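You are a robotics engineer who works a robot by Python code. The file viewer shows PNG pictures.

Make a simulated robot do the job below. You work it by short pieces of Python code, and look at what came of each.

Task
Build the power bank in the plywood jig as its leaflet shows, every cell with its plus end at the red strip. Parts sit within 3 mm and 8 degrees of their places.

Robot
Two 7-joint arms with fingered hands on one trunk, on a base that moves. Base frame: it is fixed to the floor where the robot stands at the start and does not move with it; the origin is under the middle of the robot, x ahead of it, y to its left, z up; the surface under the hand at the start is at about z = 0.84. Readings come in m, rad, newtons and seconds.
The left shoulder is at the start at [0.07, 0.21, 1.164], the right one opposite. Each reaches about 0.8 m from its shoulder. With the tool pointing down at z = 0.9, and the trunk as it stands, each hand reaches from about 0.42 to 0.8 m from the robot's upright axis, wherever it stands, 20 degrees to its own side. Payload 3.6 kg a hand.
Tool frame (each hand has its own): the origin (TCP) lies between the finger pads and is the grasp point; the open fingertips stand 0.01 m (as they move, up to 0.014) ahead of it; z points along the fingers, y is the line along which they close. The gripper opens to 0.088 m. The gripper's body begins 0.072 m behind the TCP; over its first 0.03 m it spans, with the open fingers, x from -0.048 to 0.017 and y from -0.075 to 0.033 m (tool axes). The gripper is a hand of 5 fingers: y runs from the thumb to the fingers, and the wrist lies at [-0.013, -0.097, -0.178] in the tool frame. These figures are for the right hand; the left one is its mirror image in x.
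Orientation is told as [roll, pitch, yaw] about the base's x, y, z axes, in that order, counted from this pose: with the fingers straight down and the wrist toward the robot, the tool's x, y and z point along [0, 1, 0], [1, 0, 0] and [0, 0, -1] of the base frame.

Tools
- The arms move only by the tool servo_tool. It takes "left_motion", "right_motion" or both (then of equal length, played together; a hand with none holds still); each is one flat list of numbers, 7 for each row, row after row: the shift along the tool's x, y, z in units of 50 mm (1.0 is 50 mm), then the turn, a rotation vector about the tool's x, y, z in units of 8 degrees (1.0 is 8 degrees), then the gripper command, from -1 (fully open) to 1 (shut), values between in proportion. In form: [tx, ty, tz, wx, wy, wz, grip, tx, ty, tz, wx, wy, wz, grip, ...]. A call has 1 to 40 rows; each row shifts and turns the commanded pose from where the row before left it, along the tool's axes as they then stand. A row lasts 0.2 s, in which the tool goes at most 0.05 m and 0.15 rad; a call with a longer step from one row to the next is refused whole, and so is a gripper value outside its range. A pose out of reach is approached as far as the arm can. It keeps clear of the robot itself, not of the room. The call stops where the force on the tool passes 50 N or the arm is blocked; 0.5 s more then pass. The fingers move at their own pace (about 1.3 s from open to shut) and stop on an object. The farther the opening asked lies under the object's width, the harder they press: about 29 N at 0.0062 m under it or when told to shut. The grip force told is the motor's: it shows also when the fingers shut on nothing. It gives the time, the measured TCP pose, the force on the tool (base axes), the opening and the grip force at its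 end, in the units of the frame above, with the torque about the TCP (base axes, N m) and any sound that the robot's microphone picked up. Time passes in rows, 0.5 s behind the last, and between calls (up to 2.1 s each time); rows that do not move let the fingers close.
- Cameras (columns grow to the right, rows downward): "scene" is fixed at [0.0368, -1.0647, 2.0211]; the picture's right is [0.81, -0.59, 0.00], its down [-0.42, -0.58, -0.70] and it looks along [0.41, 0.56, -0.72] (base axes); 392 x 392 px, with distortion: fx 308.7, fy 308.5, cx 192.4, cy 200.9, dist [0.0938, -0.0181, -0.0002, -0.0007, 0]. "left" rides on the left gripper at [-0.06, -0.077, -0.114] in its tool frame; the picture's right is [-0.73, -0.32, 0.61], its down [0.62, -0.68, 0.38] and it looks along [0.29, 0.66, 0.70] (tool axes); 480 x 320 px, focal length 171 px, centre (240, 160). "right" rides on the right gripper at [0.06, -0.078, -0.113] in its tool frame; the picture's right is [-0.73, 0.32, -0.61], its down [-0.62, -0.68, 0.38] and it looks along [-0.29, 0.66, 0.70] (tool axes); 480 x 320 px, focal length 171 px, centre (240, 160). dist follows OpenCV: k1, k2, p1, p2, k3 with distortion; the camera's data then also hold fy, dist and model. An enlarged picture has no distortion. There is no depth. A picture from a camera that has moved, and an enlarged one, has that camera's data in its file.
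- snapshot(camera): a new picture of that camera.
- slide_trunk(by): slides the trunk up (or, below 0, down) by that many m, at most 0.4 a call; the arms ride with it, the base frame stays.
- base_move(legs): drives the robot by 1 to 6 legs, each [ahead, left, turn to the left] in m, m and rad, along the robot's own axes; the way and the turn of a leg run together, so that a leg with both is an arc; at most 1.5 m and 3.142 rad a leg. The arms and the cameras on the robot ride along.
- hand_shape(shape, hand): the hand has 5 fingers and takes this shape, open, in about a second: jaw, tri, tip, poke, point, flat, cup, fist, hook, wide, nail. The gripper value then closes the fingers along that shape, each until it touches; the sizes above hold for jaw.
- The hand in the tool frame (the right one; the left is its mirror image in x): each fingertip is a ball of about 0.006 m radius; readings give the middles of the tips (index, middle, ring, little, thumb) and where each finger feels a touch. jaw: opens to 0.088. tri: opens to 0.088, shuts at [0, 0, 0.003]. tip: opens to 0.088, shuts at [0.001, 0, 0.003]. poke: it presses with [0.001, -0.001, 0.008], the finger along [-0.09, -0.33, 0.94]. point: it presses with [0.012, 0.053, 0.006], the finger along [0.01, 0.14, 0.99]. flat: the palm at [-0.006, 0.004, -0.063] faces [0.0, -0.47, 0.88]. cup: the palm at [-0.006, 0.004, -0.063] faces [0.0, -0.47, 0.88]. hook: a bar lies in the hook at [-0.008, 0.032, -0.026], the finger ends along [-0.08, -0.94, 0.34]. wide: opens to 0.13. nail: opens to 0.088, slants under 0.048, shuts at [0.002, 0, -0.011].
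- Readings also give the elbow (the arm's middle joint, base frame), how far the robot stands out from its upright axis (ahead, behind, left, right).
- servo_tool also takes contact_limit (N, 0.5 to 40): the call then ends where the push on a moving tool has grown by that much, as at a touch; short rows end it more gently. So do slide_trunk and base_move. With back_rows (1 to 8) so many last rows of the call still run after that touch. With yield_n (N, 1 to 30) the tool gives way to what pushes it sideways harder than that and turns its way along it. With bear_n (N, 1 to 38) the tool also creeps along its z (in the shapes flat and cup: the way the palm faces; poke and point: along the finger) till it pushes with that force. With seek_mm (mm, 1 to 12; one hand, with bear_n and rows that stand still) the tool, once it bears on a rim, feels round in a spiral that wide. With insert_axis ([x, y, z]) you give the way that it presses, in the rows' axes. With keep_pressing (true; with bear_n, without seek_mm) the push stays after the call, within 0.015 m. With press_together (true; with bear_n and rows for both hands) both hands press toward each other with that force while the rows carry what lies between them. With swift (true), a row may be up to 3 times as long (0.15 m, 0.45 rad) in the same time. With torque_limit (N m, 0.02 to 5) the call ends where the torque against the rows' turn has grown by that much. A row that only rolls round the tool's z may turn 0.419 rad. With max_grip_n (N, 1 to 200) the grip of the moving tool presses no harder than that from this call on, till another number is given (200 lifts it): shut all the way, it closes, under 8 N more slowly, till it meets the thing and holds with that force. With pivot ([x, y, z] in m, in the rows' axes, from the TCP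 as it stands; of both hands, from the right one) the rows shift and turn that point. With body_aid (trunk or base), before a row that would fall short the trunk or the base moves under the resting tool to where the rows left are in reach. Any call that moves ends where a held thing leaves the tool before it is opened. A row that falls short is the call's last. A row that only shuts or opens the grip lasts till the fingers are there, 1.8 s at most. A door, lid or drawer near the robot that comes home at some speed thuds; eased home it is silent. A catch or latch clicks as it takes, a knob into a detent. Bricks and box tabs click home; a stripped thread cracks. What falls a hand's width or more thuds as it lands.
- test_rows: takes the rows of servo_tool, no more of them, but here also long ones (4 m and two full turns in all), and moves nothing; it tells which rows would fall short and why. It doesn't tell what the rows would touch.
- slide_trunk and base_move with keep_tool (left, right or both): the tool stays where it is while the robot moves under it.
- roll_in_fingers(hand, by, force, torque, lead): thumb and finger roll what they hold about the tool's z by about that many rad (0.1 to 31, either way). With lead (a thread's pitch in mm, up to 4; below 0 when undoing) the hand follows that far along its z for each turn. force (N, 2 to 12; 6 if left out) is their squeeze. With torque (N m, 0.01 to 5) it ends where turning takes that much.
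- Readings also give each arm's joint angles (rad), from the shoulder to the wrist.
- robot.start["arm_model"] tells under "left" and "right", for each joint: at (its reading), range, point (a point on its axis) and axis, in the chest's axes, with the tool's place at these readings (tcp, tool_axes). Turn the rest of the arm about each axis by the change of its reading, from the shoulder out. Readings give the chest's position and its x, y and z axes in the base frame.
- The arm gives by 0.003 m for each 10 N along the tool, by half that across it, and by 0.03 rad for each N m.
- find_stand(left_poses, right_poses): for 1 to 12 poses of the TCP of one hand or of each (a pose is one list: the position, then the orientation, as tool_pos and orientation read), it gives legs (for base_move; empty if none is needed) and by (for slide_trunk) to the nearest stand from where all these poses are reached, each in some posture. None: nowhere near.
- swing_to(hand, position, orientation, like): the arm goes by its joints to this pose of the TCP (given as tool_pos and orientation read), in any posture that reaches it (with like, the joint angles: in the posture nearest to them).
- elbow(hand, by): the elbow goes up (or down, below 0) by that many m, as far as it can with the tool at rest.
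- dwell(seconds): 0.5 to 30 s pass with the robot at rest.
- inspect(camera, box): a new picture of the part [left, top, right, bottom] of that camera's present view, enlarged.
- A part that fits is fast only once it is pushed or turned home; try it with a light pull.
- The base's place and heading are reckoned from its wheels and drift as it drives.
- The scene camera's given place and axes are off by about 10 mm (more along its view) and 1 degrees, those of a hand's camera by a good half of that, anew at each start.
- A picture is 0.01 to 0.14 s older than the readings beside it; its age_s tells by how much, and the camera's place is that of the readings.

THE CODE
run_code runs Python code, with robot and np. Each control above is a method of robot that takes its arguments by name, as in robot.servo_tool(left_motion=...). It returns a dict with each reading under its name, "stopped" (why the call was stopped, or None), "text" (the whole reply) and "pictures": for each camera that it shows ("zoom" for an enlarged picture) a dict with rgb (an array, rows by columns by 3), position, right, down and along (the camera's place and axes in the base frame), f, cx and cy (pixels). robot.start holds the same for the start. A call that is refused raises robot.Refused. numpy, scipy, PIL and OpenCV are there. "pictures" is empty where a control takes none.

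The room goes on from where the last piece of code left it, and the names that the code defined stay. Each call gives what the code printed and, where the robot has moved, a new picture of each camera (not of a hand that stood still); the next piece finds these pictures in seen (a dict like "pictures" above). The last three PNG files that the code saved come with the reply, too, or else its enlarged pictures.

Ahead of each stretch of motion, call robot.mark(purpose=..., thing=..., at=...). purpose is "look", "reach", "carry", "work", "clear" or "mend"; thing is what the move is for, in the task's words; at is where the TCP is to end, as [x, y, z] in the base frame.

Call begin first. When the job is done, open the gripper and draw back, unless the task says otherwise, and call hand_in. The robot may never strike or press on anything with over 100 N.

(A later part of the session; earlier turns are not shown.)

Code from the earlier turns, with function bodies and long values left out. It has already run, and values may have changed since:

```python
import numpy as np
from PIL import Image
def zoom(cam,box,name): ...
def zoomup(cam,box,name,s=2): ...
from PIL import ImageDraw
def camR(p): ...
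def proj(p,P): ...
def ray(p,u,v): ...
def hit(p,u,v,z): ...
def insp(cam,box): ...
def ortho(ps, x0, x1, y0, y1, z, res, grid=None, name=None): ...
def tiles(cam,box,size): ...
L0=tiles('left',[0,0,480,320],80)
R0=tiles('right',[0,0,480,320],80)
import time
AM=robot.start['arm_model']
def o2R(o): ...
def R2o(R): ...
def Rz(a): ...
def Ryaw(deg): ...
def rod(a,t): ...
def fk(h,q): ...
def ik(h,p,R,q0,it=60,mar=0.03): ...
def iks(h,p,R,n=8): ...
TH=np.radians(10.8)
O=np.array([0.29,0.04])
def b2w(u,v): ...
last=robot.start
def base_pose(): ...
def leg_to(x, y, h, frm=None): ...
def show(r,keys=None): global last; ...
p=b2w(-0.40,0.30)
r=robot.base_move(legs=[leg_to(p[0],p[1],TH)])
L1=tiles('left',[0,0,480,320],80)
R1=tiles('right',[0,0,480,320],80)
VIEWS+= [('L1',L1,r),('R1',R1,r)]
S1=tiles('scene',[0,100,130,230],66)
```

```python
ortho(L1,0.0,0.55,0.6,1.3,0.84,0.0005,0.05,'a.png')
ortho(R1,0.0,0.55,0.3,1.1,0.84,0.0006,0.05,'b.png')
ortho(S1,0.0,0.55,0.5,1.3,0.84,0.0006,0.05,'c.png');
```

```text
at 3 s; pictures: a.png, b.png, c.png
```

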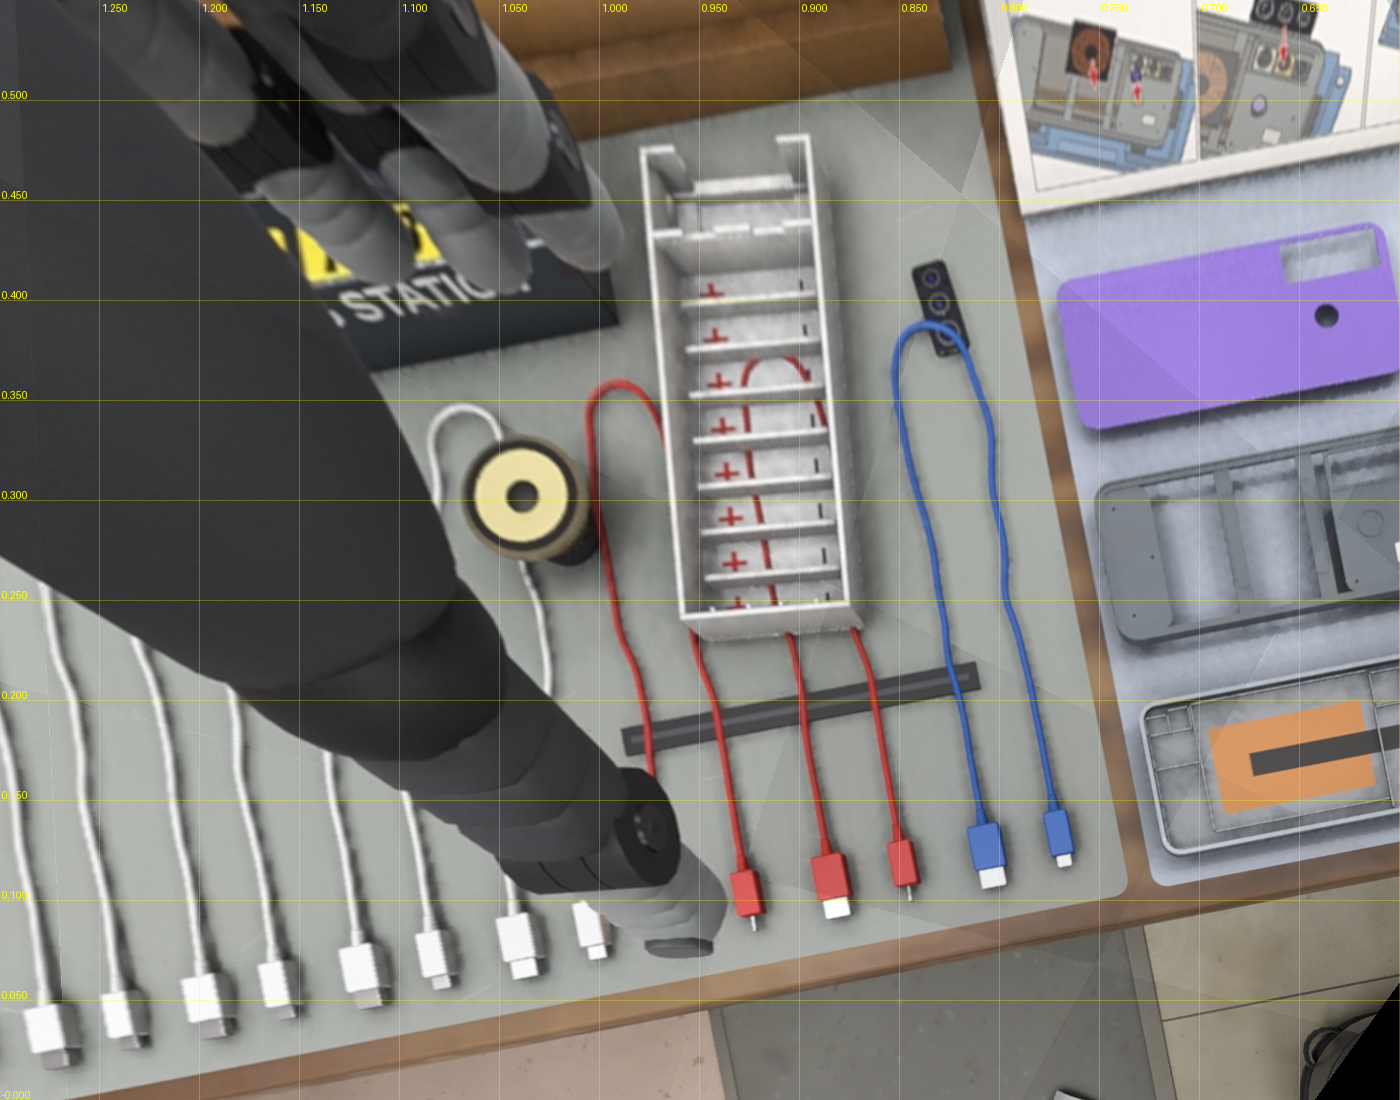

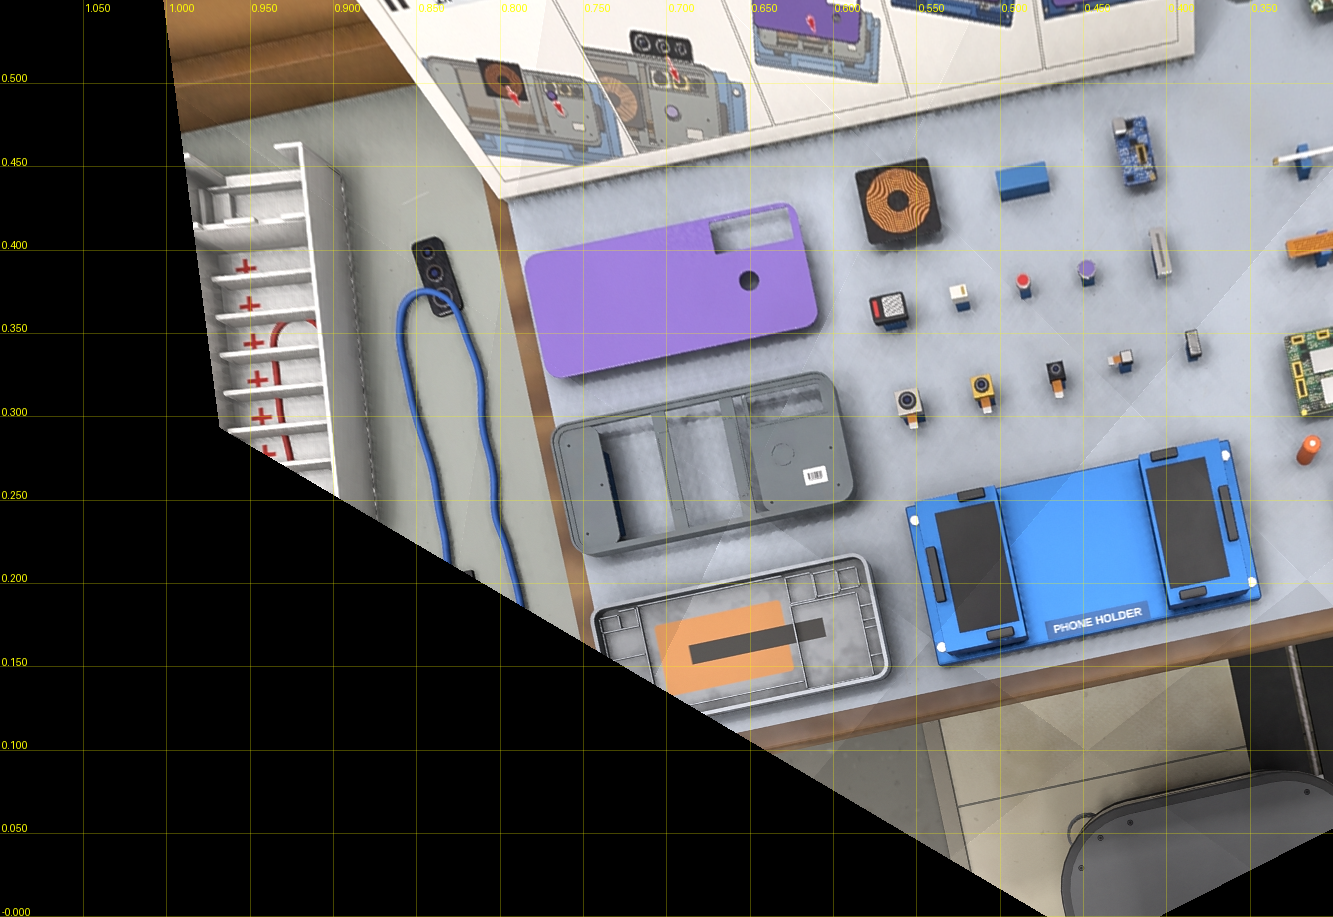

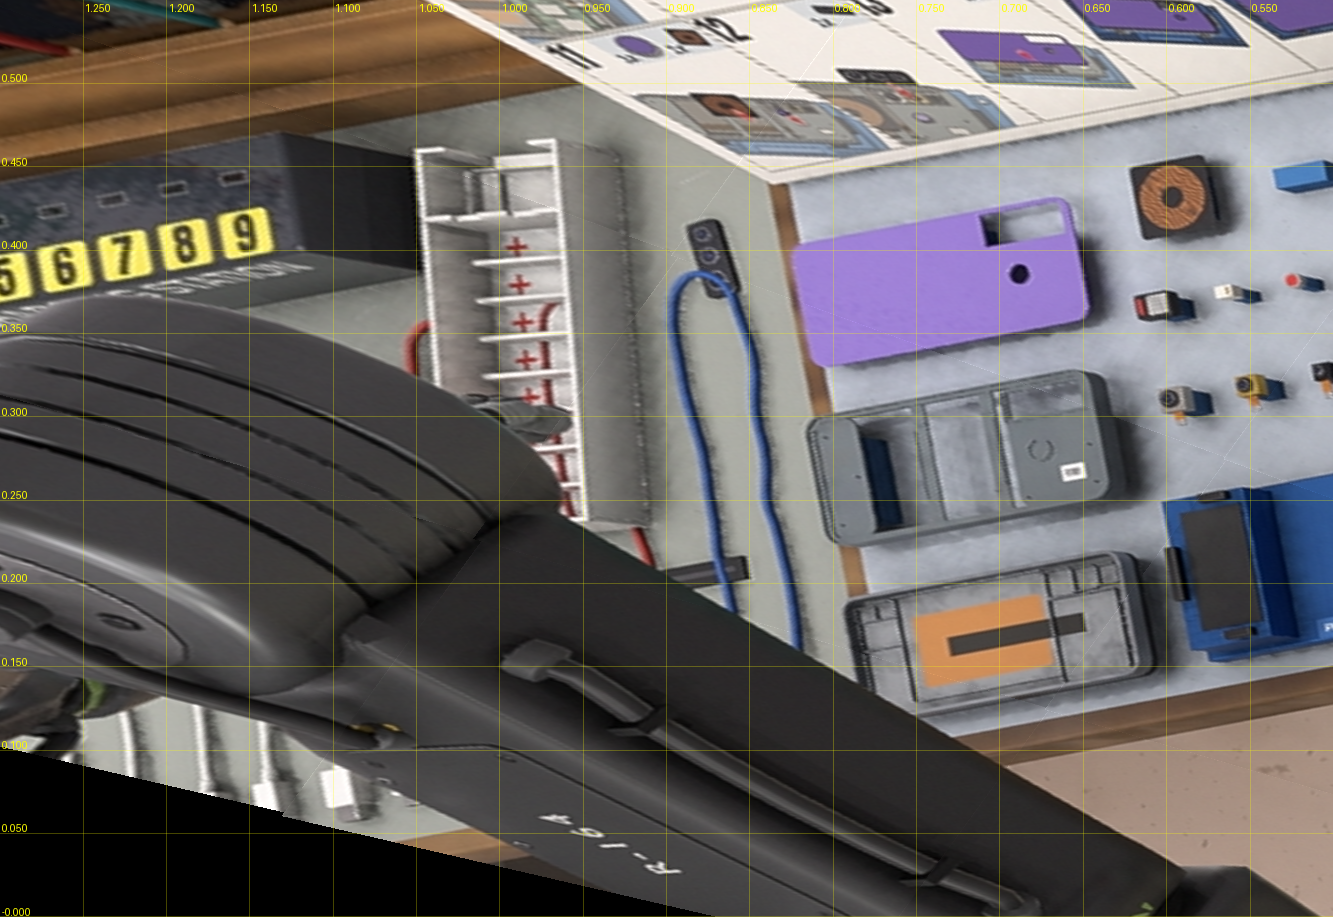

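```python
src=r'''
import numpy as np, cv2
from scipy.spatial.transform import Rotation as Rot
from scipy.spatial import cKDTree
HP=np.array([(190,262),(195,222),(228,195),(240,170),(232,138),(278,105),(330,108),(420,128),(480,118),(480,320),(355,320),(340,275),(298,225),(272,238),(218,272)],float)
CAL={'left':np.zeros(6),'right':np.zeros(6),'scene':np.zeros(6)}
STAND={0:np.zeros(3)}; STAND_AT={0:np.zeros(2)}
VW={}
def standT(s,par=None):
    d=STAND[s] if par is None else par; R=Rz(d[2]); c=np.r_[STAND_AT[s],0]
    return R, c-R@c+np.array([d[0],d[1],0])
def vpose(v,cal=None,st=None,dv=None):
    cal=CAL[v['cam']] if cal is None else cal; dv=v['dv'] if dv is None else dv
    R=v['R0']@Rot.from_rotvec(cal[3:]).as_matrix(); C=v['C0']+v['R0']@cal[:3]
    if v['cam']=='scene': return R,C
    D=Rot.from_rotvec(dv[3:]).as_matrix(); C=v['tcp']+D@(C-v['tcp'])+dv[:3]; R=D@R
    Rs,ts=standT(v['stand'],st)
    return Rs@R, Rs@C+ts
def fixp(p,R,C):
    q=dict(p); q['position']=C; q['right'],q['down'],q['along']=R[:,0],R[:,1],R[:,2]; return q
def pics(name):
    v=VW[name]; R,C=vpose(v); return [fixp(p,R,C) for p in v['tiles']]
def addview(name,cam,tl,rd,stand):
    v=dict(name=name,cam=cam,tiles=tl,R0=camR(tl[0]),C0=np.array(tl[0]['position'],float),stand=stand,dv=np.zeros(6),rd={k:x for k,x in rd.items() if k not in('pictures','arm_model')},kp=None)
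    if cam!='scene':
        v['tcp']=np.array(rd[cam+'_tool_pos'],float); v['Rt']=o2R(rd[cam+'_orientation'])
    VW[name]=v; return v
SIFT=cv2.SIFT_create(contrastThreshold=0.02,edgeThreshold=8)
def feats(name,z=0.845,res=None,reg=None):
    v=VW[name]; ps=pics(name); R,C=vpose(v); h=C[2]-z
    if v['cam']=='scene':
        res=res or 0.0006; reg=reg or (0.0,1.0,-1.05,1.3)
    else:
        res=res or (0.0005 if h>0.22 else 0.0003); rr=min(2.0*h,0.65); reg=reg or (C[0]-rr,C[0]+rr,C[1]-rr,C[1]+rr)
    x0,x1,y0,y1=reg
    im=np.array(ortho_fast(ps,x0,x1,y0,y1,z,res))
    g=cv2.cvtColor(im,cv2.COLOR_RGB2GRAY); m=cv2.erode((im.sum(2)>0).astype(np.uint8),np.ones((15,15),np.uint8))
    k,d=SIFT.detectAndCompute(g,m)
    if d is None: v['kp']=None; return 0
    xy=np.array([a.pt for a in k]); sz=np.array([a.size for a in k])*res; an=np.array([a.angle for a in k])
    P=np.c_[x1-(xy[:,1]+.5)*res,y1-(xy[:,0]+.5)*res,np.full(len(k),z)]
    q=(P-C)@R; q/=np.linalg.norm(q,axis=1)[:,None]
    ok=sz<0.012
    if v['cam']!='scene':
        u=240+171.1*q[:,0]/q[:,2]; w=160+171.1*q[:,1]/q[:,2]
        if v['cam']=='left': u=480-u
        hp=HP.astype(np.float32)
        ok&=np.array([cv2.pointPolygonTest(hp,(float(a),float(b)),False)<0 for a,b in zip(u,w)])
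    d=np.sqrt(d/np.maximum(d.sum(1,keepdims=True),1e-6))
    v['kp']=dict(q=q[ok],d=d[ok].astype(np.float32),sz=sz[ok],an=an[ok]); return int(ok.sum())
def ortho_fast(ps,x0,x1,y0,y1,z,res):
    H=int(round((x1-x0)/res)); W=int(round((y1-y0)/res)); out=np.zeros((H,W,3),np.uint8)
    A=np.array([[0,-res,x1-.5*res],[-res,0,y1-.5*res],[0,0,z]])
    for p in ps:
        R=camR(p); K=np.array([[p['f'],0,p['cx']-.5],[0,p.get('fy',p['f']),p['cy']-.5],[0,0,1]])
        B=A.copy(); B[:,2]-=p['position']; Hm=K@R.T@B
        h,w=p['rgb'].shape[:2]
        cs=np.linalg.inv(Hm)@np.array([[0,0,1],[w,0,1],[w,h,1],[0,h,1.]]).T
        if (cs[2]<=0).all(): continue
        if (cs[2]>0).all():
            c=cs[:2]/cs[2]; c0=int(max(0,c[0].min())); c1=int(min(W,c[0].max()+1)); r0=int(max(0,c[1].min())); r1=int(min(H,c[1].max()+1))
        else: c0,c1,r0,r1=0,W,0,H
        if c1<=c0 or r1<=r0: continue
        H2=Hm@np.array([[1,0,c0],[0,1,r0],[0,0,1.]])
        src_=np.ascontiguousarray(p['rgb'])
        cen=Hm@np.array([(c0+c1)/2,(r0+r1)/2,1.]); 
        if cen[2]>0:
            sc_=p['f']*res/cen[2]*0.8
            if sc_>1.5: src_=cv2.GaussianBlur(src_,(0,0),0.4*sc_)
        im=cv2.warpPerspective(src_,H2,(c1-c0,r1-r0),flags=cv2.INTER_CUBIC|cv2.WARP_INVERSE_MAP)
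        mk=np.zeros((h,w),np.uint8); mk[2:-2,2:-2]=1
        m=cv2.warpPerspective(mk,H2,(c1-c0,r1-r0),flags=cv2.INTER_NEAREST|cv2.WARP_INVERSE_MAP)>0
        m&=(H2[2,0]*np.arange(c1-c0)[None]+H2[2,1]*np.arange(r1-r0)[:,None]+H2[2,2])>0
        out[r0:r1,c0:c1][m]=im[m]
    return out
def match(a,b,gate=0.04,epi=None,z=0.845):
    A,B=VW[a],VW[b]
    if A['kp'] is None or B['kp'] is None: return []
    def pl(v):
        R,C=vpose(v); d=v['kp']['q']@R.T; return C+d*((z-C[2])/d[:,2])[:,None],d,C
    Pa,da,Ca=pl(A); Pb,db,Cb=pl(B)
    t=cKDTree(Pb[:,:2]); nb=t.query_ball_point(Pa[:,:2],gate); out={}
    for i,l in enumerate(nb):
        if len(l)<1: continue
        l=np.array(l); dd=np.linalg.norm(B['kp']['d'][l]-A['kp']['d'][i],axis=1); o=np.argsort(dd); j=l[o[0]]
        far=[k for k in o[1:] if np.linalg.norm(Pb[l[k]]-Pb[j])>0.001]
        if dd[o[0]]>0.42 or (far and dd[o[0]]>0.78*dd[far[0]]): continue
        if abs((A['kp']['an'][i]-B['kp']['an'][j]+180)%360-180)>15: continue
        if not 0.7<A['kp']['sz'][i]/B['kp']['sz'][j]<1.43: continue
        if epi:
            n=np.cross(da[i],db[j]); nn=np.linalg.norm(n)
            if nn>1e-3 and abs((Cb-Ca)@n)/nn>epi: continue
        if j not in out or dd[o[0]]<out[j][1]: out[j]=(i,dd[o[0]])
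    return [(i,j) for j,(i,_) in out.items()]
MATCH={}
def matchall(names,new=None,gate=0.04,epi=None):
    for i,a in enumerate(names):
        for b in names[i+1:]:
            if new is not None and a not in new and b not in new: continue
            if VW[a]['cam']=='scene' and VW[b]['cam']=='scene': continue
            MATCH[(a,b)]=match(a,b,gate,epi)
def tracks(names):
    par={}
    def f(x):
        while par.setdefault(x,x)!=x: par[x]=par[par[x]]; x=par[x]
        return x
    for (a,b),m in MATCH.items():
        if a in names and b in names:
            for i,j in m: par[f((a,i))]=f((b,j))
    T={}
    for x in list(par): T.setdefault(f(x),[]).append(x)
    out=[]; seen_=set()
    for t in T.values():
        if len(set(a for a,_ in t))!=len(t): continue
        key=tuple(sorted((a,round(float(VW[a]['kp']['q'][i][0]),5)) for a,i in t))
        if key in seen_: continue
        seen_.add(key); out.append([(a,VW[a]['kp']['q'][i],VW[a]['kp']['sz'][i]) for a,i in t])
    return out
MANUAL=[]
def ba(names,free_cal=('left','right','scene'),free_st=None,free_dv=None,it=10,verbose=True,sp=0.0004,sr=0.0012):
    T=tracks(names)+[[o for o in t if o[0] in names] for t in MANUAL if sum(o[0] in names for o in t)>1]
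    vi=np.array([names.index(o[0]) for t in T for o in t]); ti=np.array([k for k,t in enumerate(T) for o in t])
    q=np.array([o[1] for t in T for o in t]); sg=np.array([0.00015+0.04*o[2] for t in T for o in t]); nT=len(T)
    sts=sorted({VW[n]['stand'] for n in names if VW[n]['cam']!='scene'}-{0}) if free_st is None else list(free_st)
    dvs=[n for n in names if VW[n]['cam']!='scene'] if free_dv is None else list(free_dv)
    blocks=[('c',c,6) for c in free_cal]+[('s',s,3) for s in sts]+[('v',n,6) for n in dvs]
    x=np.concatenate([CAL[k] if t=='c' else STAND[k] if t=='s' else VW[k]['dv'] for t,k,_ in blocks])
    pr=np.concatenate([([.012]*3+[.02]*3 if k=='scene' else [.005]*3+[.01]*3) if t=='c' else [.1,.1,.1] if t=='s' else [sp]*3+[sr]*3 for t,k,_ in blocks])
    def put(x):
        o=0
        for t,k,n in blocks:
            if t=='c': CAL[k]=x[o:o+n].copy()
            elif t=='s': STAND[k]=x[o:o+n].copy()
            else: VW[k]['dv']=x[o:o+n].copy()
            o+=n
    def res(x,w):
        put(x); ps=[vpose(VW[n]) for n in names]; R=np.array([p[0] for p in ps]); C=np.array([p[1] for p in ps])[vi]
        d=np.einsum('nij,nj->ni',R[vi],q); M=(np.eye(3)-d[:,:,None]*d[:,None,:]); Mw=M*((w/sg)**2)[:,None,None]
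        A=np.zeros((nT,3,3)); b=np.zeros((nT,3)); np.add.at(A,ti,Mw); np.add.at(b,ti,np.einsum('nij,nj->ni',Mw,C))
        wz=1/0.05**2*0.3; A[:,2,2]+=wz; b[:,2]+=wz*0.85
        X=np.linalg.solve(A,b[...,None])[...,0]; dist=np.linalg.norm(X[ti]-C,axis=1)
        return np.einsum('nij,nj->ni',M,X[ti]-C)/dist[:,None],X,dist
    w=np.ones(len(vi))
    for k in range(it):
        e,X,dist=res(x,w); en=np.linalg.norm(e,axis=1)*dist/sg
        c=max(1.0,np.median(en)*1.5); 
        tm=np.zeros(nT); np.maximum.at(tm,ti,en); w=1/np.sqrt(1+(en/c)**2)/(1+(tm[ti]/(4*c))**2)
        def F(x): return np.r_[(res(x,w)[0]*(w*dist/sg)[:,None]).ravel(),x/pr]
        f0=F(x); J=np.stack([(F(x+1e-6*np.eye(len(x))[i])-f0)/1e-6 for i in range(len(x))],1)
        Hh=J.T@J; x=x-np.linalg.solve(Hh,J.T@f0); put(x)
    e,X,dist=res(x,w); en=np.linalg.norm(e,axis=1)*dist; sd=np.sqrt(np.diag(np.linalg.inv(Hh)))
    if verbose:
        print('tracks',nT,'obs',len(vi),'median err mm %.3f'%(1e3*np.median(en)))
        o=0
        for t,k,n in blocks:
            if t!='v' or verbose>1: print(' ',k,np.round(x[o:o+n]*1e3,2),'+-',np.round(sd[o:o+n]*1e3,2))
            o+=n
        print('  good obs:',{n:int(((vi==i)&(en<0.0006)).sum()) for i,n in enumerate(names)})
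    tm=np.zeros(nT); np.maximum.at(tm,ti,en)
    return X,tm,np.bincount(ti)
def ov(name,x0,x1,y0,y1,z,res,grid=None,fn=None):
    im=Image.fromarray(ortho_fast(pics(name),x0,x1,y0,y1,z,res)); W,H=im.size
    if grid:
        d=ImageDraw.Draw(im,'RGBA')
        for x in np.arange(np.ceil(x0/grid-1e-6)*grid,x1,grid):
            r=(x1-x)/res; d.line([(0,r),(W,r)],fill=(255,255,0,70)); d.text((2,r-11),'%.3f'%x,fill=(255,255,0,255))
        for y in np.arange(np.ceil(y0/grid-1e-6)*grid,y1,grid):
            c=(y1-y)/res; d.line([(c,0),(c,H)],fill=(255,255,0,70)); d.text((c+2,2),'%.3f'%y,fill=(255,255,0,255))
    if fn: im.save(fn)
    return im
'''
open('ba_src.py','w').write(src); exec(src)
STAND[1]=np.zeros(3); STAND_AT[1]=base_pose()[:2].copy(); cur=1
addview('L0','left',L0,robot.start,0); addview('R0','right',R0,robot.start,0)
addview('L1','left',L1,r,1); addview('R1','right',R1,r,1)
addview('S1','scene',tiles('scene',[0,100,392,392],66),r,0)
t=time.time()
N=['L0','R0','L1','R1','S1']
print([feats(n) for n in N]); matchall(N,gate=0.06); print({k:len(v) for k,v in MATCH.items()},time.time()-t)
X,tm,cnt=ba(N,it=15,verbose=2); print(time.time()-t)
print(np.histogram(X[tm<0.0005,2],np.arange(0.82,0.88,0.002)))
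```

```text
[3341, 5573, 2948, 8087, 18724]
{('L0', 'R0'): 148, ('L0', 'L1'): 29, ('L0', 'R1'): 358, ('L0', 'S1'): 121, ('R0', 'L1'): 4, ('R0', 'R1'): 32, ('R0', 'S1'): 242, ('L1', 'R1'): 170, ('L1', 'S1'): 41, ('R1', 'S1'): 112} 79.76278781890869
tracks 972 obs 2059 median err mm 0.068
  left [ 0.15  3.87 -1.24 -3.6  -0.39 -5.24] +- [3.64 3.79 3.69 3.84 4.62 3.87]
  right [ 3.25 -1.63  2.27 -6.61  3.99  5.63] +- [3.41 3.43 3.42 5.08 2.67 4.28]
  scene [-0.8   1.18  1.64 -6.09  7.   -4.9 ] +- [ 8.02  6.4  10.55  4.08  3.87  4.28]
  1 [ -0.78  -0.91 -10.87] +- [2.32 2.77 1.1 ]
  L0 [-0.29  0.37 -0.14  0.46  0.6  -0.13] +- [0.37 0.37 0.37 0.96 1.02 1.  ]
  R0 [ 0.29 -0.37  0.13  0.12 -0.66 -0.99] +- [0.37 0.37 0.36 0.98 1.   1.  ]
  L1 [ 0.33 -0.3   0.14 -0.36 -0.71  0.2 ] +- [0.37 0.36 0.37 0.96 1.02 1.01]
  R1 [-0.33  0.3  -0.12 -0.26  0.67  0.86] +- [0.37 0.36 0.36 0.96 1.01 1.  ]
  good obs: {'L0': 493, 'R0': 315, 'L1': 160, 'R1': 517, 'S1': 340}
82.44435119628906
(array([  0,   0,   0,   0,   0,   1,   0,   1,   2,   1,  48,  16,   7,   2,   9, 151, 181,  37,  10,   6,   9,   7,   6,   3,   4,   9,   6,   5,   9,   8]), array([0.82 , 0.822, 0.824, 0.826, 0.828, 0.83 , 0.832, 0.834, 0.836, 0.838, 0.84 , 0.842, 0.844, 0.846, 0.848, 0.85 , 0.852, 0.854, 0.856, 0.858, 0.86 ,
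       0.862, 0.864, 0.866, 0.868, 0.87 , 0.872, 0.874, 0.876, 0.878, 0.88 ]))
at 3 s; pictures: 217_zoom.png, 218_zoom.png, 219_zoom.png
```

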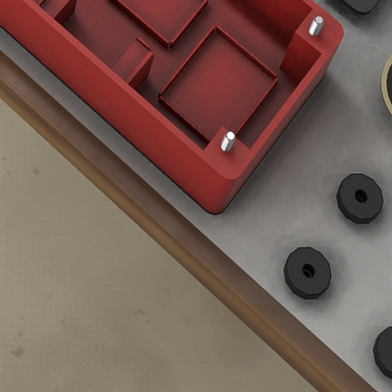

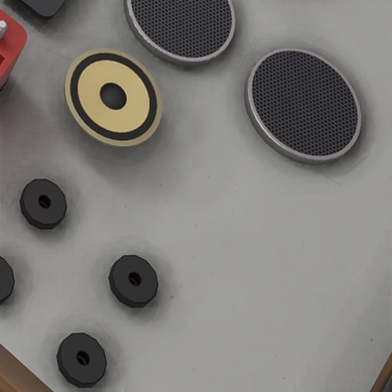

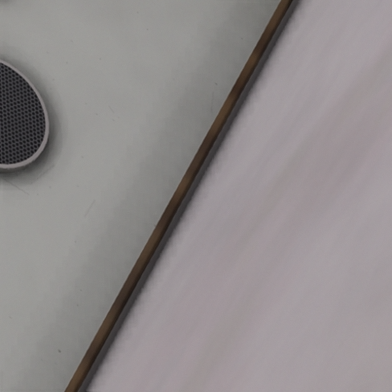

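```python
src=r'''
YAW={'left':0.2,'right':0.2}; GRIP={'left':-1.,'right':-1.}
def hp(h,rd=None):
    rd=rd or last; Rs,ts=standT(cur); p=Rs@np.array(rd[h+'_tool_pos'])+ts; o=np.array(rd[h+'_orientation'],float); o[2]+=STAND[cur][2]
    o[2]+=2*np.pi*np.round((YAW[h]-o[2])/(2*np.pi)); return np.r_[p,o]
def w2r(p):
    Rs,ts=standT(cur); return Rs.T@(np.array(p,float)-ts)
def W(x,y,z,yaw,g=None,v=0.04,roll=0.,pitch=0.,b=0.03,w=0.14):
    return dict(x=np.array([x,y,z,np.radians(roll),np.radians(pitch),np.radians(yaw)]),g=g,v=v,b=b,w=w)
def gw(width,mx=0.088): return float(np.clip(1-2*width/mx,-1,1))
def plan(h,wps,start=None,g0=None,n=None):
    x0=hp(h) if start is None else start; g=GRIP[h] if g0 is None else g0
    P=[np.r_[x0,g]]
    for w in wps:
        g=g if w['g'] is None else w['g']; P.append(np.r_[w['x'],g])
    P=np.array(P); D=[P[0]]; V=[]
    def L(a,b): return max(np.linalg.norm((b-a)[:3]),0.3*np.linalg.norm((b-a)[3:6]),1e-9)
    def add(pts,w):
        for p in pts: D.append(p); V.append((w['v'],w['w']))
    for i,w in enumerate(wps):
        a,b=P[i],P[i+1]; s=D[-1]
        if i<len(wps)-1 and w['b']>0:
            c=P[i+2]; e=b+(a-b)*min(.5,w['b']/L(a,b)); f=b+(c-b)*min(.5,w['b']/L(b,c))
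            add([s+(e-s)*t for t in np.linspace(0,1,41)[1:]],w)
            pts=[(1-t)**2*e+2*t*(1-t)*b+t*t*f for t in np.linspace(0,1,41)[1:]]
            add(pts[:20],w); add(pts[20:],wps[i+1])
        else: add([s+(b-s)*t for t in np.linspace(0,1,41)[1:]],w)
    D=np.array(D); V=np.array(V); d=np.diff(D,axis=0)
    dR=(Rot.from_euler('xyz',D[1:,3:6])*Rot.from_euler('xyz',D[:-1,3:6]).inv()).magnitude()
    c=np.maximum(np.maximum(np.linalg.norm(d[:,:3],axis=1)/V[:,0],dR/V[:,1]),np.abs(d[:,6])/0.5)+1e-9
    s=np.r_[0,np.cumsum(c)]; T=s[-1]
    ramp=min(1.5,T); N_=n or max(1,int(np.ceil(T+ramp-1e-6))); ra=min(ramp,N_/2)
    t=np.arange(1,N_+1,dtype=float); u=np.where(t<ra,t*t/(2*ra),np.where(t>N_-ra,N_-ra-(N_-t)**2/(2*ra),t-ra/2))/(N_-ra)
    Q=np.stack([np.interp(u*T,s,D[:,k]) for k in range(7)],1)
    return np.r_[P[:1],Q]
def torows(Q):
    rows=[]
    for a,b in zip(Q[:-1],Q[1:]):
        Ra,Rb=o2R(a[3:6]),o2R(b[3:6])
        rows.append(np.r_[Ra.T@(b[:3]-a[:3])/0.05,Rot.from_matrix(Ra.T@Rb).as_rotvec()/np.radians(8),np.clip(b[6],-1,1)])
    return np.array(rows)
def fl(r): return [float(round(x,5)) for x in np.asarray(r).ravel()]
def upd(r):
    global last
    last={**last,**r}
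    for h in YAW: YAW[h]=hp(h)[5]
def st(hs=('left','right')):
    print('stopped:',last.get('stopped'),'| t',last['time_s'],'| base',last['robot x, y, heading'],[l for l in last['text'].split('\n') if ('sound' in l.lower() or 'touch' in l.lower() or 'heard' in l.lower() or 'mean' in l.lower() or ':' not in l)])
    for h in hs:
        x=hp(h); print(' ',h,x[:3],np.round(np.degrees(x[3:]),2),'F',last[h+'_ft_force'],'T',last[h+'_wrist_torque'],'w',last[h+'_width'],'gf',last[h+'_finger_force'],last[h+'_shape'],'q',last[h+'_joint angles'],'el',last[h+'_elbow'])
def prep(left=None,right=None):
    Q={h:plan(h,w) for h,w in (('left',left),('right',right)) if w}
    n=max(len(q)-1 for q in Q.values())
    for h,w in (('left',left),('right',right)):
        if w and len(Q[h])-1<n: Q[h]=plan(h,w,n=n)
    return Q
def test(left=None,right=None):
    Q=prep(left,right); kw={}
    for h,q in Q.items():
        if len(q)>41: q=q[np.round(np.linspace(0,len(q)-1,41)).astype(int)]
        kw[h+'_motion']=fl(torows(q))
    r=robot.test_rows(**kw); print('rows',len(next(iter(Q.values())))-1,r['text']); return r
def go(left=None,right=None,hold=0,quiet=False,**kw):
    Q=prep(left,right); RW={h:torows(q) for h,q in Q.items()}
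    for h in RW:
        if hold: RW[h]=np.r_[RW[h],np.tile(np.r_[np.zeros(6),RW[h][-1,6]],(hold,1))]
    n=len(next(iter(RW.values())))
    for i in range(0,n,40):
        r=robot.servo_tool(**{h+'_motion':fl(RW[h][i:i+40]) for h in RW},**kw)
        for h in RW: YAW[h]=Q[h][min(i+40,len(Q[h])-1),5] if not r['stopped'] else YAW[h]; GRIP[h]=float(RW[h][min(i+40,n)-1,6])
        upd(r)
        if r['stopped']: break
    if not quiet:
        st(list(Q))
        for h in Q: print('  err mm/deg',h,np.round((hp(h)-Q[h][-1,:6])*[1e3,1e3,1e3,57.3,57.3,57.3],2))
    return r
def rows(h,rw,quiet=False,**kw):
    rw=np.atleast_2d(np.array(rw,float)); r=robot.servo_tool(**{h+'_motion':fl(rw)},**kw); GRIP[h]=float(rw[-1,6]); upd(r)
    if not quiet: st([h])
    return r
def grip(h,g,n=1,**kw): return rows(h,[[0,0,0,0,0,0,g]]*n,**kw)
def drive(legs,**kw):
    global cur
    Rs,ts=standT(cur); hd=STAND[cur][2]
    r=robot.base_move(legs=legs,**kw); c=np.array(r['robot x, y, heading'][:2],float)
    k=max(STAND)+1; STAND_AT[k]=c; STAND[k]=np.r_[(Rs@np.r_[c,0]+ts)[:2]-c,hd]; cur=k; upd(r); st(); return r
def wbase():
    b=base_pose(); Rs,ts=standT(cur); return np.r_[(Rs@np.r_[b[:2],0]+ts)[:2],b[2]+STAND[cur][2]]
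def leg_uv(u,v,hd=0.,frm=None):
    p=b2w(u,v); return leg_to(p[0],p[1],TH+np.radians(hd),wbase() if frm is None else frm)
def cap(name,cam,size=80,box=None,f=True):
    tl=tiles(cam,box or ([0,0,480,320] if cam!='scene' else [0,100,392,392]),size if cam!='scene' else 66)
    addview(name,cam,tl,last,cur if cam!='scene' else 0)
    if f: feats(name)
def mark(p,thing,at): robot.mark(purpose=p,thing=thing,at=[float(round(a,4)) for a in w2r(at[:3])])
def blank():
    Image.new('RGB',(8,8)).save('z.png')
'''
open('mv_src.py','w').write(src); exec(src)
print(wbase(), hp('left'), hp('right'))
mark('reach','shell',[0.345,0.917,0.86])
r=drive([leg_uv(-0.385,0.84)])
cap('L2','left'); cap('R2','right'); blank()
```

```text
[-0.1523  0.2611  0.1941] [0.1105 0.7929 1.1291 0.003  0.002  0.1931] [ 0.173   0.3808  1.1665 -0.001  -0.002   0.1941]
stopped: None | t 7.5 | base [-0.2494, 0.7982, 0.199] []
  left [0.0182 1.3296 1.1278] [ 0.23  0.17 10.84] F [0.7, -0.1, 0.3] T [-0.01, -0.01, 0.03] w 0.0878 gf 0.1 jaw q [0.946, 2.082, -0.675, 2.082, 1.864, -1.073, 0.18] el [-0.3724, 1.2706, 1.2599]
  right [0.0819 0.918  1.1662] [-0.06 -0.11 11.01] F [0.4, 0.2, 0.1] T [-0.01, -0.02, 0.0] w 0.0875 gf 0.0 jaw q [2.487, 0.258, -1.67, 2.122, -1.367, 1.401, -1.3] el [0.0556, 0.5925, 1.406]
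at 7 s; pictures: scene, right, left, z.png
```

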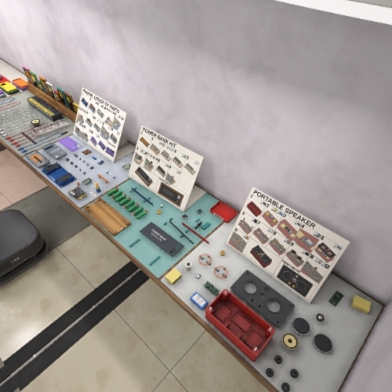

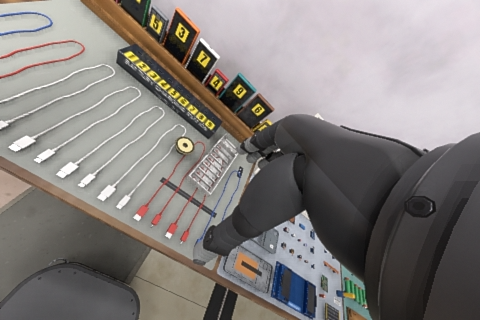

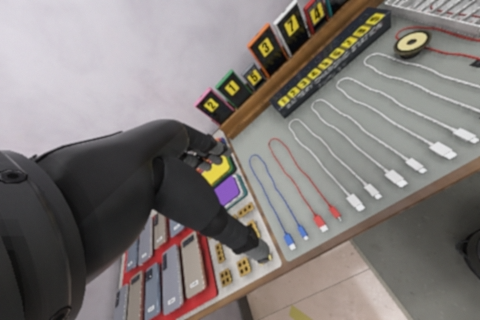

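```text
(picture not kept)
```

```python
cap('S2','scene',box=[0,90,392,392])
N=['L0','R0','L1','R1','L2','R2','S2']
t=time.time(); matchall(N,new=['L2','R2','S2'],gate=0.03); X,tm,cnt=ba(N,it=10,verbose=1); print(time.time()-t)
print(np.histogram(X[tm<0.0005,2],np.arange(0.83,0.86,0.002)))
ov('R2',0.15,0.5,0.78,1.1,0.87,0.0004,0.02,'a.png'); ov('L1',0.15,0.5,0.78,1.1,0.87,0.0004,0.02,'b.png')
test(right=[W(0.30,0.917,1.0,80),W(0.335,0.917,0.95,95),W(0.335,0.917,0.86,95)]);
```

```text
tracks 1319 obs 2831 median err mm 0.078
  left [ 0.38  3.93 -1.04 -4.03  0.74 -4.82] +- [3.6  3.78 3.66 3.66 3.24 3.82]
  right [ 3.28 -1.67  2.16 -7.92  3.5   4.75] +- [3.4  3.42 3.41 4.13 2.54 3.85]
  scene [-0.67 -0.25  1.32 -7.47  6.76 -3.95] +- [ 7.97  5.22 10.48  2.51  3.81  4.12]
  1 [ -0.65  -0.79 -10.78] +- [2.31 2.74 1.08]
  2 [ -0.72   1.15 -17.54] +- [5.03 6.72 1.23]
  good obs: {'L0': 500, 'R0': 326, 'L1': 253, 'R1': 557, 'L2': 72, 'R2': 237, 'S2': 401}
20.68812656402588
(array([  2,   0,   2,   2,   8,  63,  47,  17,  21,  35, 206, 136,  37,  10,  11]), array([0.83 , 0.832, 0.834, 0.836, 0.838, 0.84 , 0.842, 0.844, 0.846, 0.848, 0.85 , 0.852, 0.854, 0.856, 0.858, 0.86 ]))
rows 15 right hand would fall short: row 9, 10, 11, 12, 13 (row 9: joint 7 at its end (1 is at the shoulder); short by 0.006 m and 0.035 rad; another posture of the arm reaches the last pose; with body_aid the robot looks for a place from which the rows are in reach)
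right fingertips at the last pose, as now bent (base frame): [[0.322, 0.972, 0.857], [0.336, 0.975, 0.856], [0.35, 0.976, 0.859], [0.363, 0.976, 0.875], [0.337, 0.874, 0.858]]
at 7 s; pictures: scene, a.png, b.png
```

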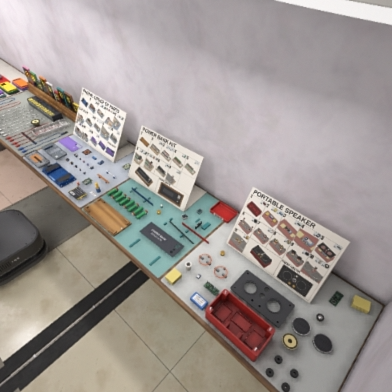

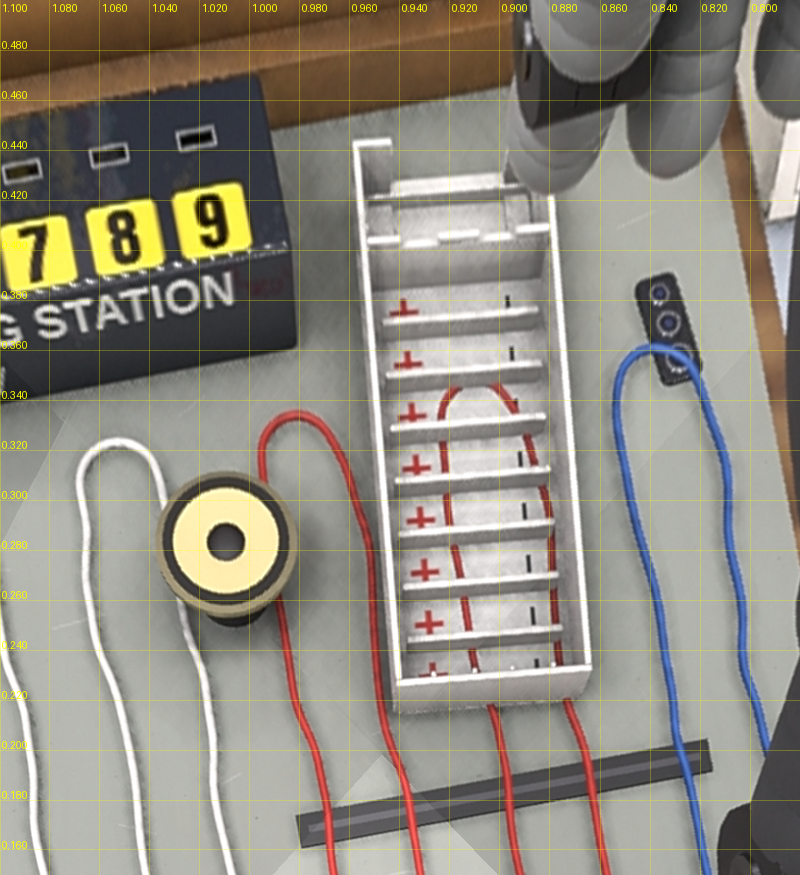

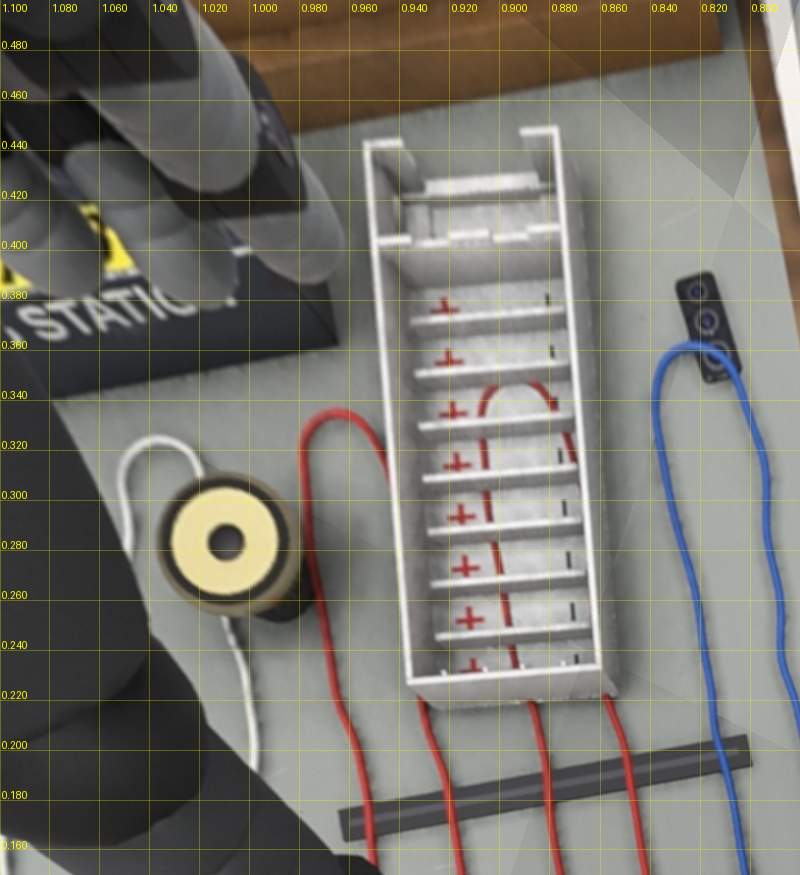

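```python
def fkf(h,q):
    return fk(h,q)
def margin(h,q):
    lo,hi=AM[h]['range'].T; return np.minimum(q-lo,hi-q)
def ik2(h,p,R,q0,it=25,step=0.15):
    q=np.array(q0,float); lo,hi=AM[h]['range'].T
    for k in range(it):
        pp,RR,pts,axs=fk(h,q)
        e=np.r_[p-pp,0.3*Rot.from_matrix(R@RR.T).as_rotvec()]
        J=np.r_[np.cross(axs,pp-pts).T,0.3*axs.T]
        Jp=J.T@np.linalg.inv(J@J.T+1e-5*np.eye(6))
        gr=np.exp(-(q-lo)/0.2)-np.exp(-(hi-q)/0.2)
        nv=np.linalg.svd(J)[2][-1]; s_=np.clip(0.25*(nv@gr),-step,step) if k<it-4 else 0
        dq=Jp@e+nv*s_; n=np.abs(dq).max()
        if n>0.4: dq*=0.4/n
        q=q+dq
    pp,RR,pts,axs=fk(h,q); err=np.linalg.norm(np.r_[p-pp,0.3*Rot.from_matrix(R@RR.T).as_rotvec()])
    return q,(margin(h,q).min() if err<1e-3 else -9)
qA=np.array([0.9,1.2,-0.7,1.6,1.8,-1.0,0.1]); qB=np.array([0.9,1.2,-0.7,1.6,1.8-np.pi,1.0,0.1-np.pi]); qC=np.array([0.9,1.2,-0.7,1.6,1.8-np.pi,1.0,0.1+np.pi])
for dz in [-0.31,-0.42]:
  for p in [(0.42,0.0),(0.42,-0.25),(0.55,-0.1),(0.55,-0.3),(0.68,-0.25)]:
    P=np.array([p[0],p[1],dz]); q0,m=ik2('right',P,Ryaw(0),qA,40); out={0:(q0,m)}
    for sg in(1,-1):
        q=q0
        for y in range(15,196,15):
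            q,m=ik2('right',P,Ryaw(sg*y),q,14); out[sg*y]=(q,m)
            if m<-0.3: break
    ok=[y for y in sorted(out) if out[y][1]>0.02]
    print(dz,p,'yaw',ok[0] if ok else None,ok[-1] if ok else None,len(ok),'q0',np.round(q0,2),'q90',np.round(out[90][0],2) if 90 in out else None,'qmax',np.round(out[ok[-1]][0],2) if ok else None)
```

```text
-0.31 (0.42, 0.0) yaw -75 195 17 q0 [ 1.85  0.16 -2.29  2.16  0.77 -1.21  2.3 ] q90 [ 2.03  0.2  -2.63  1.92  0.71  0.18  0.93] qmax [ 1.77 -0.04 -2.33  1.32 -0.63  1.39  0.65]
-0.31 (0.42, -0.25) yaw -15 165 13 q0 [ 0.65  1.33 -1.11  2.35  0.51 -1.1   1.21] q90 [ 0.95  1.26 -1.25  1.85  1.94 -1.04 -1.21] qmax [ 1.79  0.76 -2.34  1.58  2.29 -1.39 -2.4 ]
-0.31 (0.55, -0.1) yaw -75 120 14 q0 [ 1.41  0.67 -1.78  1.85  0.68 -1.15  1.46] q90 [ 1.39  0.65 -1.7   1.36  2.08 -0.92 -1.12] qmax [ 1.46  0.46 -1.83  1.05  2.33 -1.27 -1.72]
-0.31 (0.55, -0.3) yaw -90 105 14 q0 [ 0.9   1.13 -1.15  1.82  0.8  -0.95  0.82] q90 [ 1.27  0.91 -1.51  1.1   2.16 -1.26 -1.57] qmax [ 1.43  0.8  -1.8   0.94  2.35 -1.38 -1.88]
-0.31 (0.68, -0.25) yaw -75 60 10 q0 [ 1.15  0.69 -1.26  1.21  0.91 -0.92  0.62] q90 None qmax [ 1.27  0.44 -1.23  0.43  1.9  -1.15 -1.27]
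-0.42 (0.42, 0.0) yaw 15 195 13 q0 [ 0.64  0.42 -1.4   1.92  0.06 -1.5   1.41] q90 [ 1.36  0.5  -2.09  1.69  1.65 -0.38 -0.55] qmax [ 1.43 -0.07 -2.27  1.04  2.28 -1.39 -2.52]
-0.42 (0.42, -0.25) yaw -15 195 15 q0 [ 0.35  1.14 -1.05  2.09  0.22 -0.94  1.23] q90 [ 0.91  1.11 -1.48  1.62  1.98 -0.84 -1.44] qmax [ 1.52  0.56 -2.34  1.4   2.01 -1.35 -2.76]
-0.42 (0.55, -0.1) yaw -90 120 14 q0 [ 0.85  0.58 -1.35  1.62  0.35 -1.11  1.22] q90 [ 1.11  0.53 -1.57  1.09  2.   -0.89 -1.32] qmax [ 1.2   0.29 -1.72  0.67  2.22 -1.28 -1.93]
-0.42 (0.55, -0.3) yaw -105 90 13 q0 [ 0.64  0.97 -1.06  1.59  0.6  -0.77  0.82] q90 [ 1.04  0.71 -1.38  0.76  2.11 -1.23 -1.8 ] qmax [ 1.04  0.71 -1.38  0.76  2.11 -1.23 -1.8 ]
-0.42 (0.68, -0.25) yaw -60 30 7 q0 [ 0.95  0.52 -1.15  0.9   0.8  -0.71  0.5 ] q90 None qmax [ 1.01  0.45 -1.1   0.61  1.52 -0.7  -0.65]
at 7 s; pictures: none, as the robot has not moved
```

```python
def chestT(rd=None):
    rd=rd or last; A=np.array(rd['chest axes']).T; U,_,Vt=np.linalg.svd(A); A=U@Vt; Rs,ts=standT(cur)
    return Rs@A, Rs@np.array(rd['chest position'])+ts
for h in ['left','right']:
    Rc,tc=chestT(); pp,RR,pts,_=fk(h,last[h+'_joint angles']); print(h,Rc@pp+tc,hp(h)[:3],np.degrees(R2o(Rc@RR)))
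def simswing(h,pos,yaw,like):
    Rc,tc=chestT(); q0=np.array(last[h+'_joint angles'])
    q1,m=ik2(h,Rc.T@(np.array(pos)-tc),Rc.T@Ryaw(yaw),like,30); print('q1',q1,m)
    for t in np.linspace(0,1,9):
        pp,RR,pts,_=fk(h,q0+(q1-q0)*t); print(round(t,2),'tcp',Rc@pp+tc,'wrist',Rc@pts[5]+tc,'elbow',Rc@pts[3]+tc)
    return q1
q1=simswing('right',[0.28,0.89,1.0],80,[1.39,0.65,-1.7,1.36,2.08,-0.92,-1.12])
```

```text
left [0.0231 1.3438 1.1191] [0.016  1.3289 1.1278] [-0.3975  0.601  10.5816]
right [0.0828 0.9321 1.161 ] [0.0769 0.9168 1.1662] [-0.6491  0.3264 10.7146]
q1 [ 1.7719  0.624  -1.7959  1.6848  1.8778 -0.79   -0.2499] 0.6236759194874888
0.0 tcp [0.0828 0.9321 1.161 ] wrist [-0.0094  0.9038  1.3395] elbow [0.0571 0.6269 1.4072]
0.12 tcp [0.0176 0.9635 1.1463] wrist [0.0287 0.9006 1.3389] elbow [0.0784 0.6163 1.3874]
0.25 tcp [-0.0156  1.0096  1.1881] wrist [0.0682 0.8947 1.3328] elbow [0.0972 0.6053 1.3658]
0.38 tcp [0.0169 1.0529 1.2509] wrist [0.1081 0.8857 1.3208] elbow [0.1133 0.5939 1.3426]
0.5 tcp [0.1106 1.0725 1.2866] wrist [0.1473 0.8736 1.3029] elbow [0.1265 0.5821 1.3182]
0.62 tcp [0.2255 1.0564 1.263 ] wrist [0.1847 0.8583 1.2792] elbow [0.1367 0.5699 1.293 ]
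0.75 tcp [0.3089 1.0085 1.1821] wrist [0.2193 0.8397 1.2501] elbow [0.1438 0.5574 1.2673]
0.88 tcp [0.3264 0.9463 1.079 ] wrist [0.2499 0.8178 1.2161] elbow [0.1477 0.5446 1.2417]
1.0 tcp [0.28 0.89 1.  ] wrist [0.2756 0.7925 1.1779] elbow [0.1487 0.5316 1.2165]
at 7 s; pictures: none, as the robot has not moved
```

```python
def swing(h,pos,yaw,like=None,roll=0,pitch=0):
    o=[float(np.radians(roll)),float(np.radians(pitch)),float((np.radians(yaw)-STAND[cur][2]+np.pi)%(2*np.pi)-np.pi)]
    kw={} if like is None else {'like':[float(a) for a in like]}
    r=robot.swing_to(hand=h,position=[float(a) for a in w2r(pos)],orientation=o,**kw); YAW[h]=np.radians(yaw); upd(r); st([h]); return r
Rc,tc=chestT(); q1,m=ik2('right',Rc.T@(np.array([0.335,0.915,0.95])-tc),Rc.T@Ryaw(94.7),q1,30); print(q1,m)
mark('reach','shell',[0.344,0.910,0.855])
r=swing('right',[0.33,0.90,0.96],94.7,q1)
cap('R3','right'); N.append('R3'); matchall(N,new=['R3'],gate=0.02); X,tm,cnt=ba(N,it=10)
print(np.histogram(X[tm<0.0005,2],np.arange(0.83,0.87,0.002)))
Image.fromarray(robot.snapshot(camera='right')['pictures']['right']['rgb']).resize((960,640),Image.LANCZOS).save('a.png')
ov('R3',0.15,0.5,0.78,1.1,0.863,0.0003,0.02,'b.png');
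```

```text
[ 1.5805  0.4024 -1.705   1.1934  2.1207 -0.9582 -0.8676] 0.4555437052027378
stopped: None | t 11.9 | base [-0.2494, 0.7982, 0.199] []
  right [0.3301 0.9004 0.9612] [-0.29  0.11 94.68] F [0.2, 0.1, -0.5] T [0.02, 0.01, 0.0] w 0.0876 gf 0.1 jaw q [1.524, 0.407, -1.59, 1.194, 2.005, -1.028, -0.822] el [0.1663, 0.5753, 1.153]
tracks 1414 obs 3045 median err mm 0.077
  left [-0.15  7.76 -2.11 -4.16  0.46 -5.4 ] +- [2.45 2.17 2.71 3.22 2.41 3.54]
  right [ 1.76  0.06  0.2  -7.41  3.61  4.22] +- [2.33 1.82 2.55 3.29 2.19 3.51]
  scene [-0.1   2.42 -6.46 -7.11  6.52 -4.81] +- [6.45 3.99 6.05 1.42 3.5  3.69]
  1 [ -1.81   1.56 -10.76] +- [1.99 1.84 1.08]
  2 [ -3.05   6.73 -17.47] +- [4.59 3.82 1.21]
  good obs: {'L0': 497, 'R0': 327, 'L1': 260, 'R1': 556, 'L2': 70, 'R2': 255, 'S2': 415, 'R3': 58}
(array([  0,   3,   4,  25,  64,  34,  17,  32,  40, 266,  62,  30,  12,  10,  11,  13,   1,   2,  10,   8]), array([0.83 , 0.832, 0.834, 0.836, 0.838, 0.84 , 0.842, 0.844, 0.846, 0.848, 0.85 , 0.852, 0.854, 0.856, 0.858, 0.86 , 0.862, 0.864, 0.866, 0.868, 0.87 ]))
at 12 s; pictures: scene, right, a.png, b.png
```

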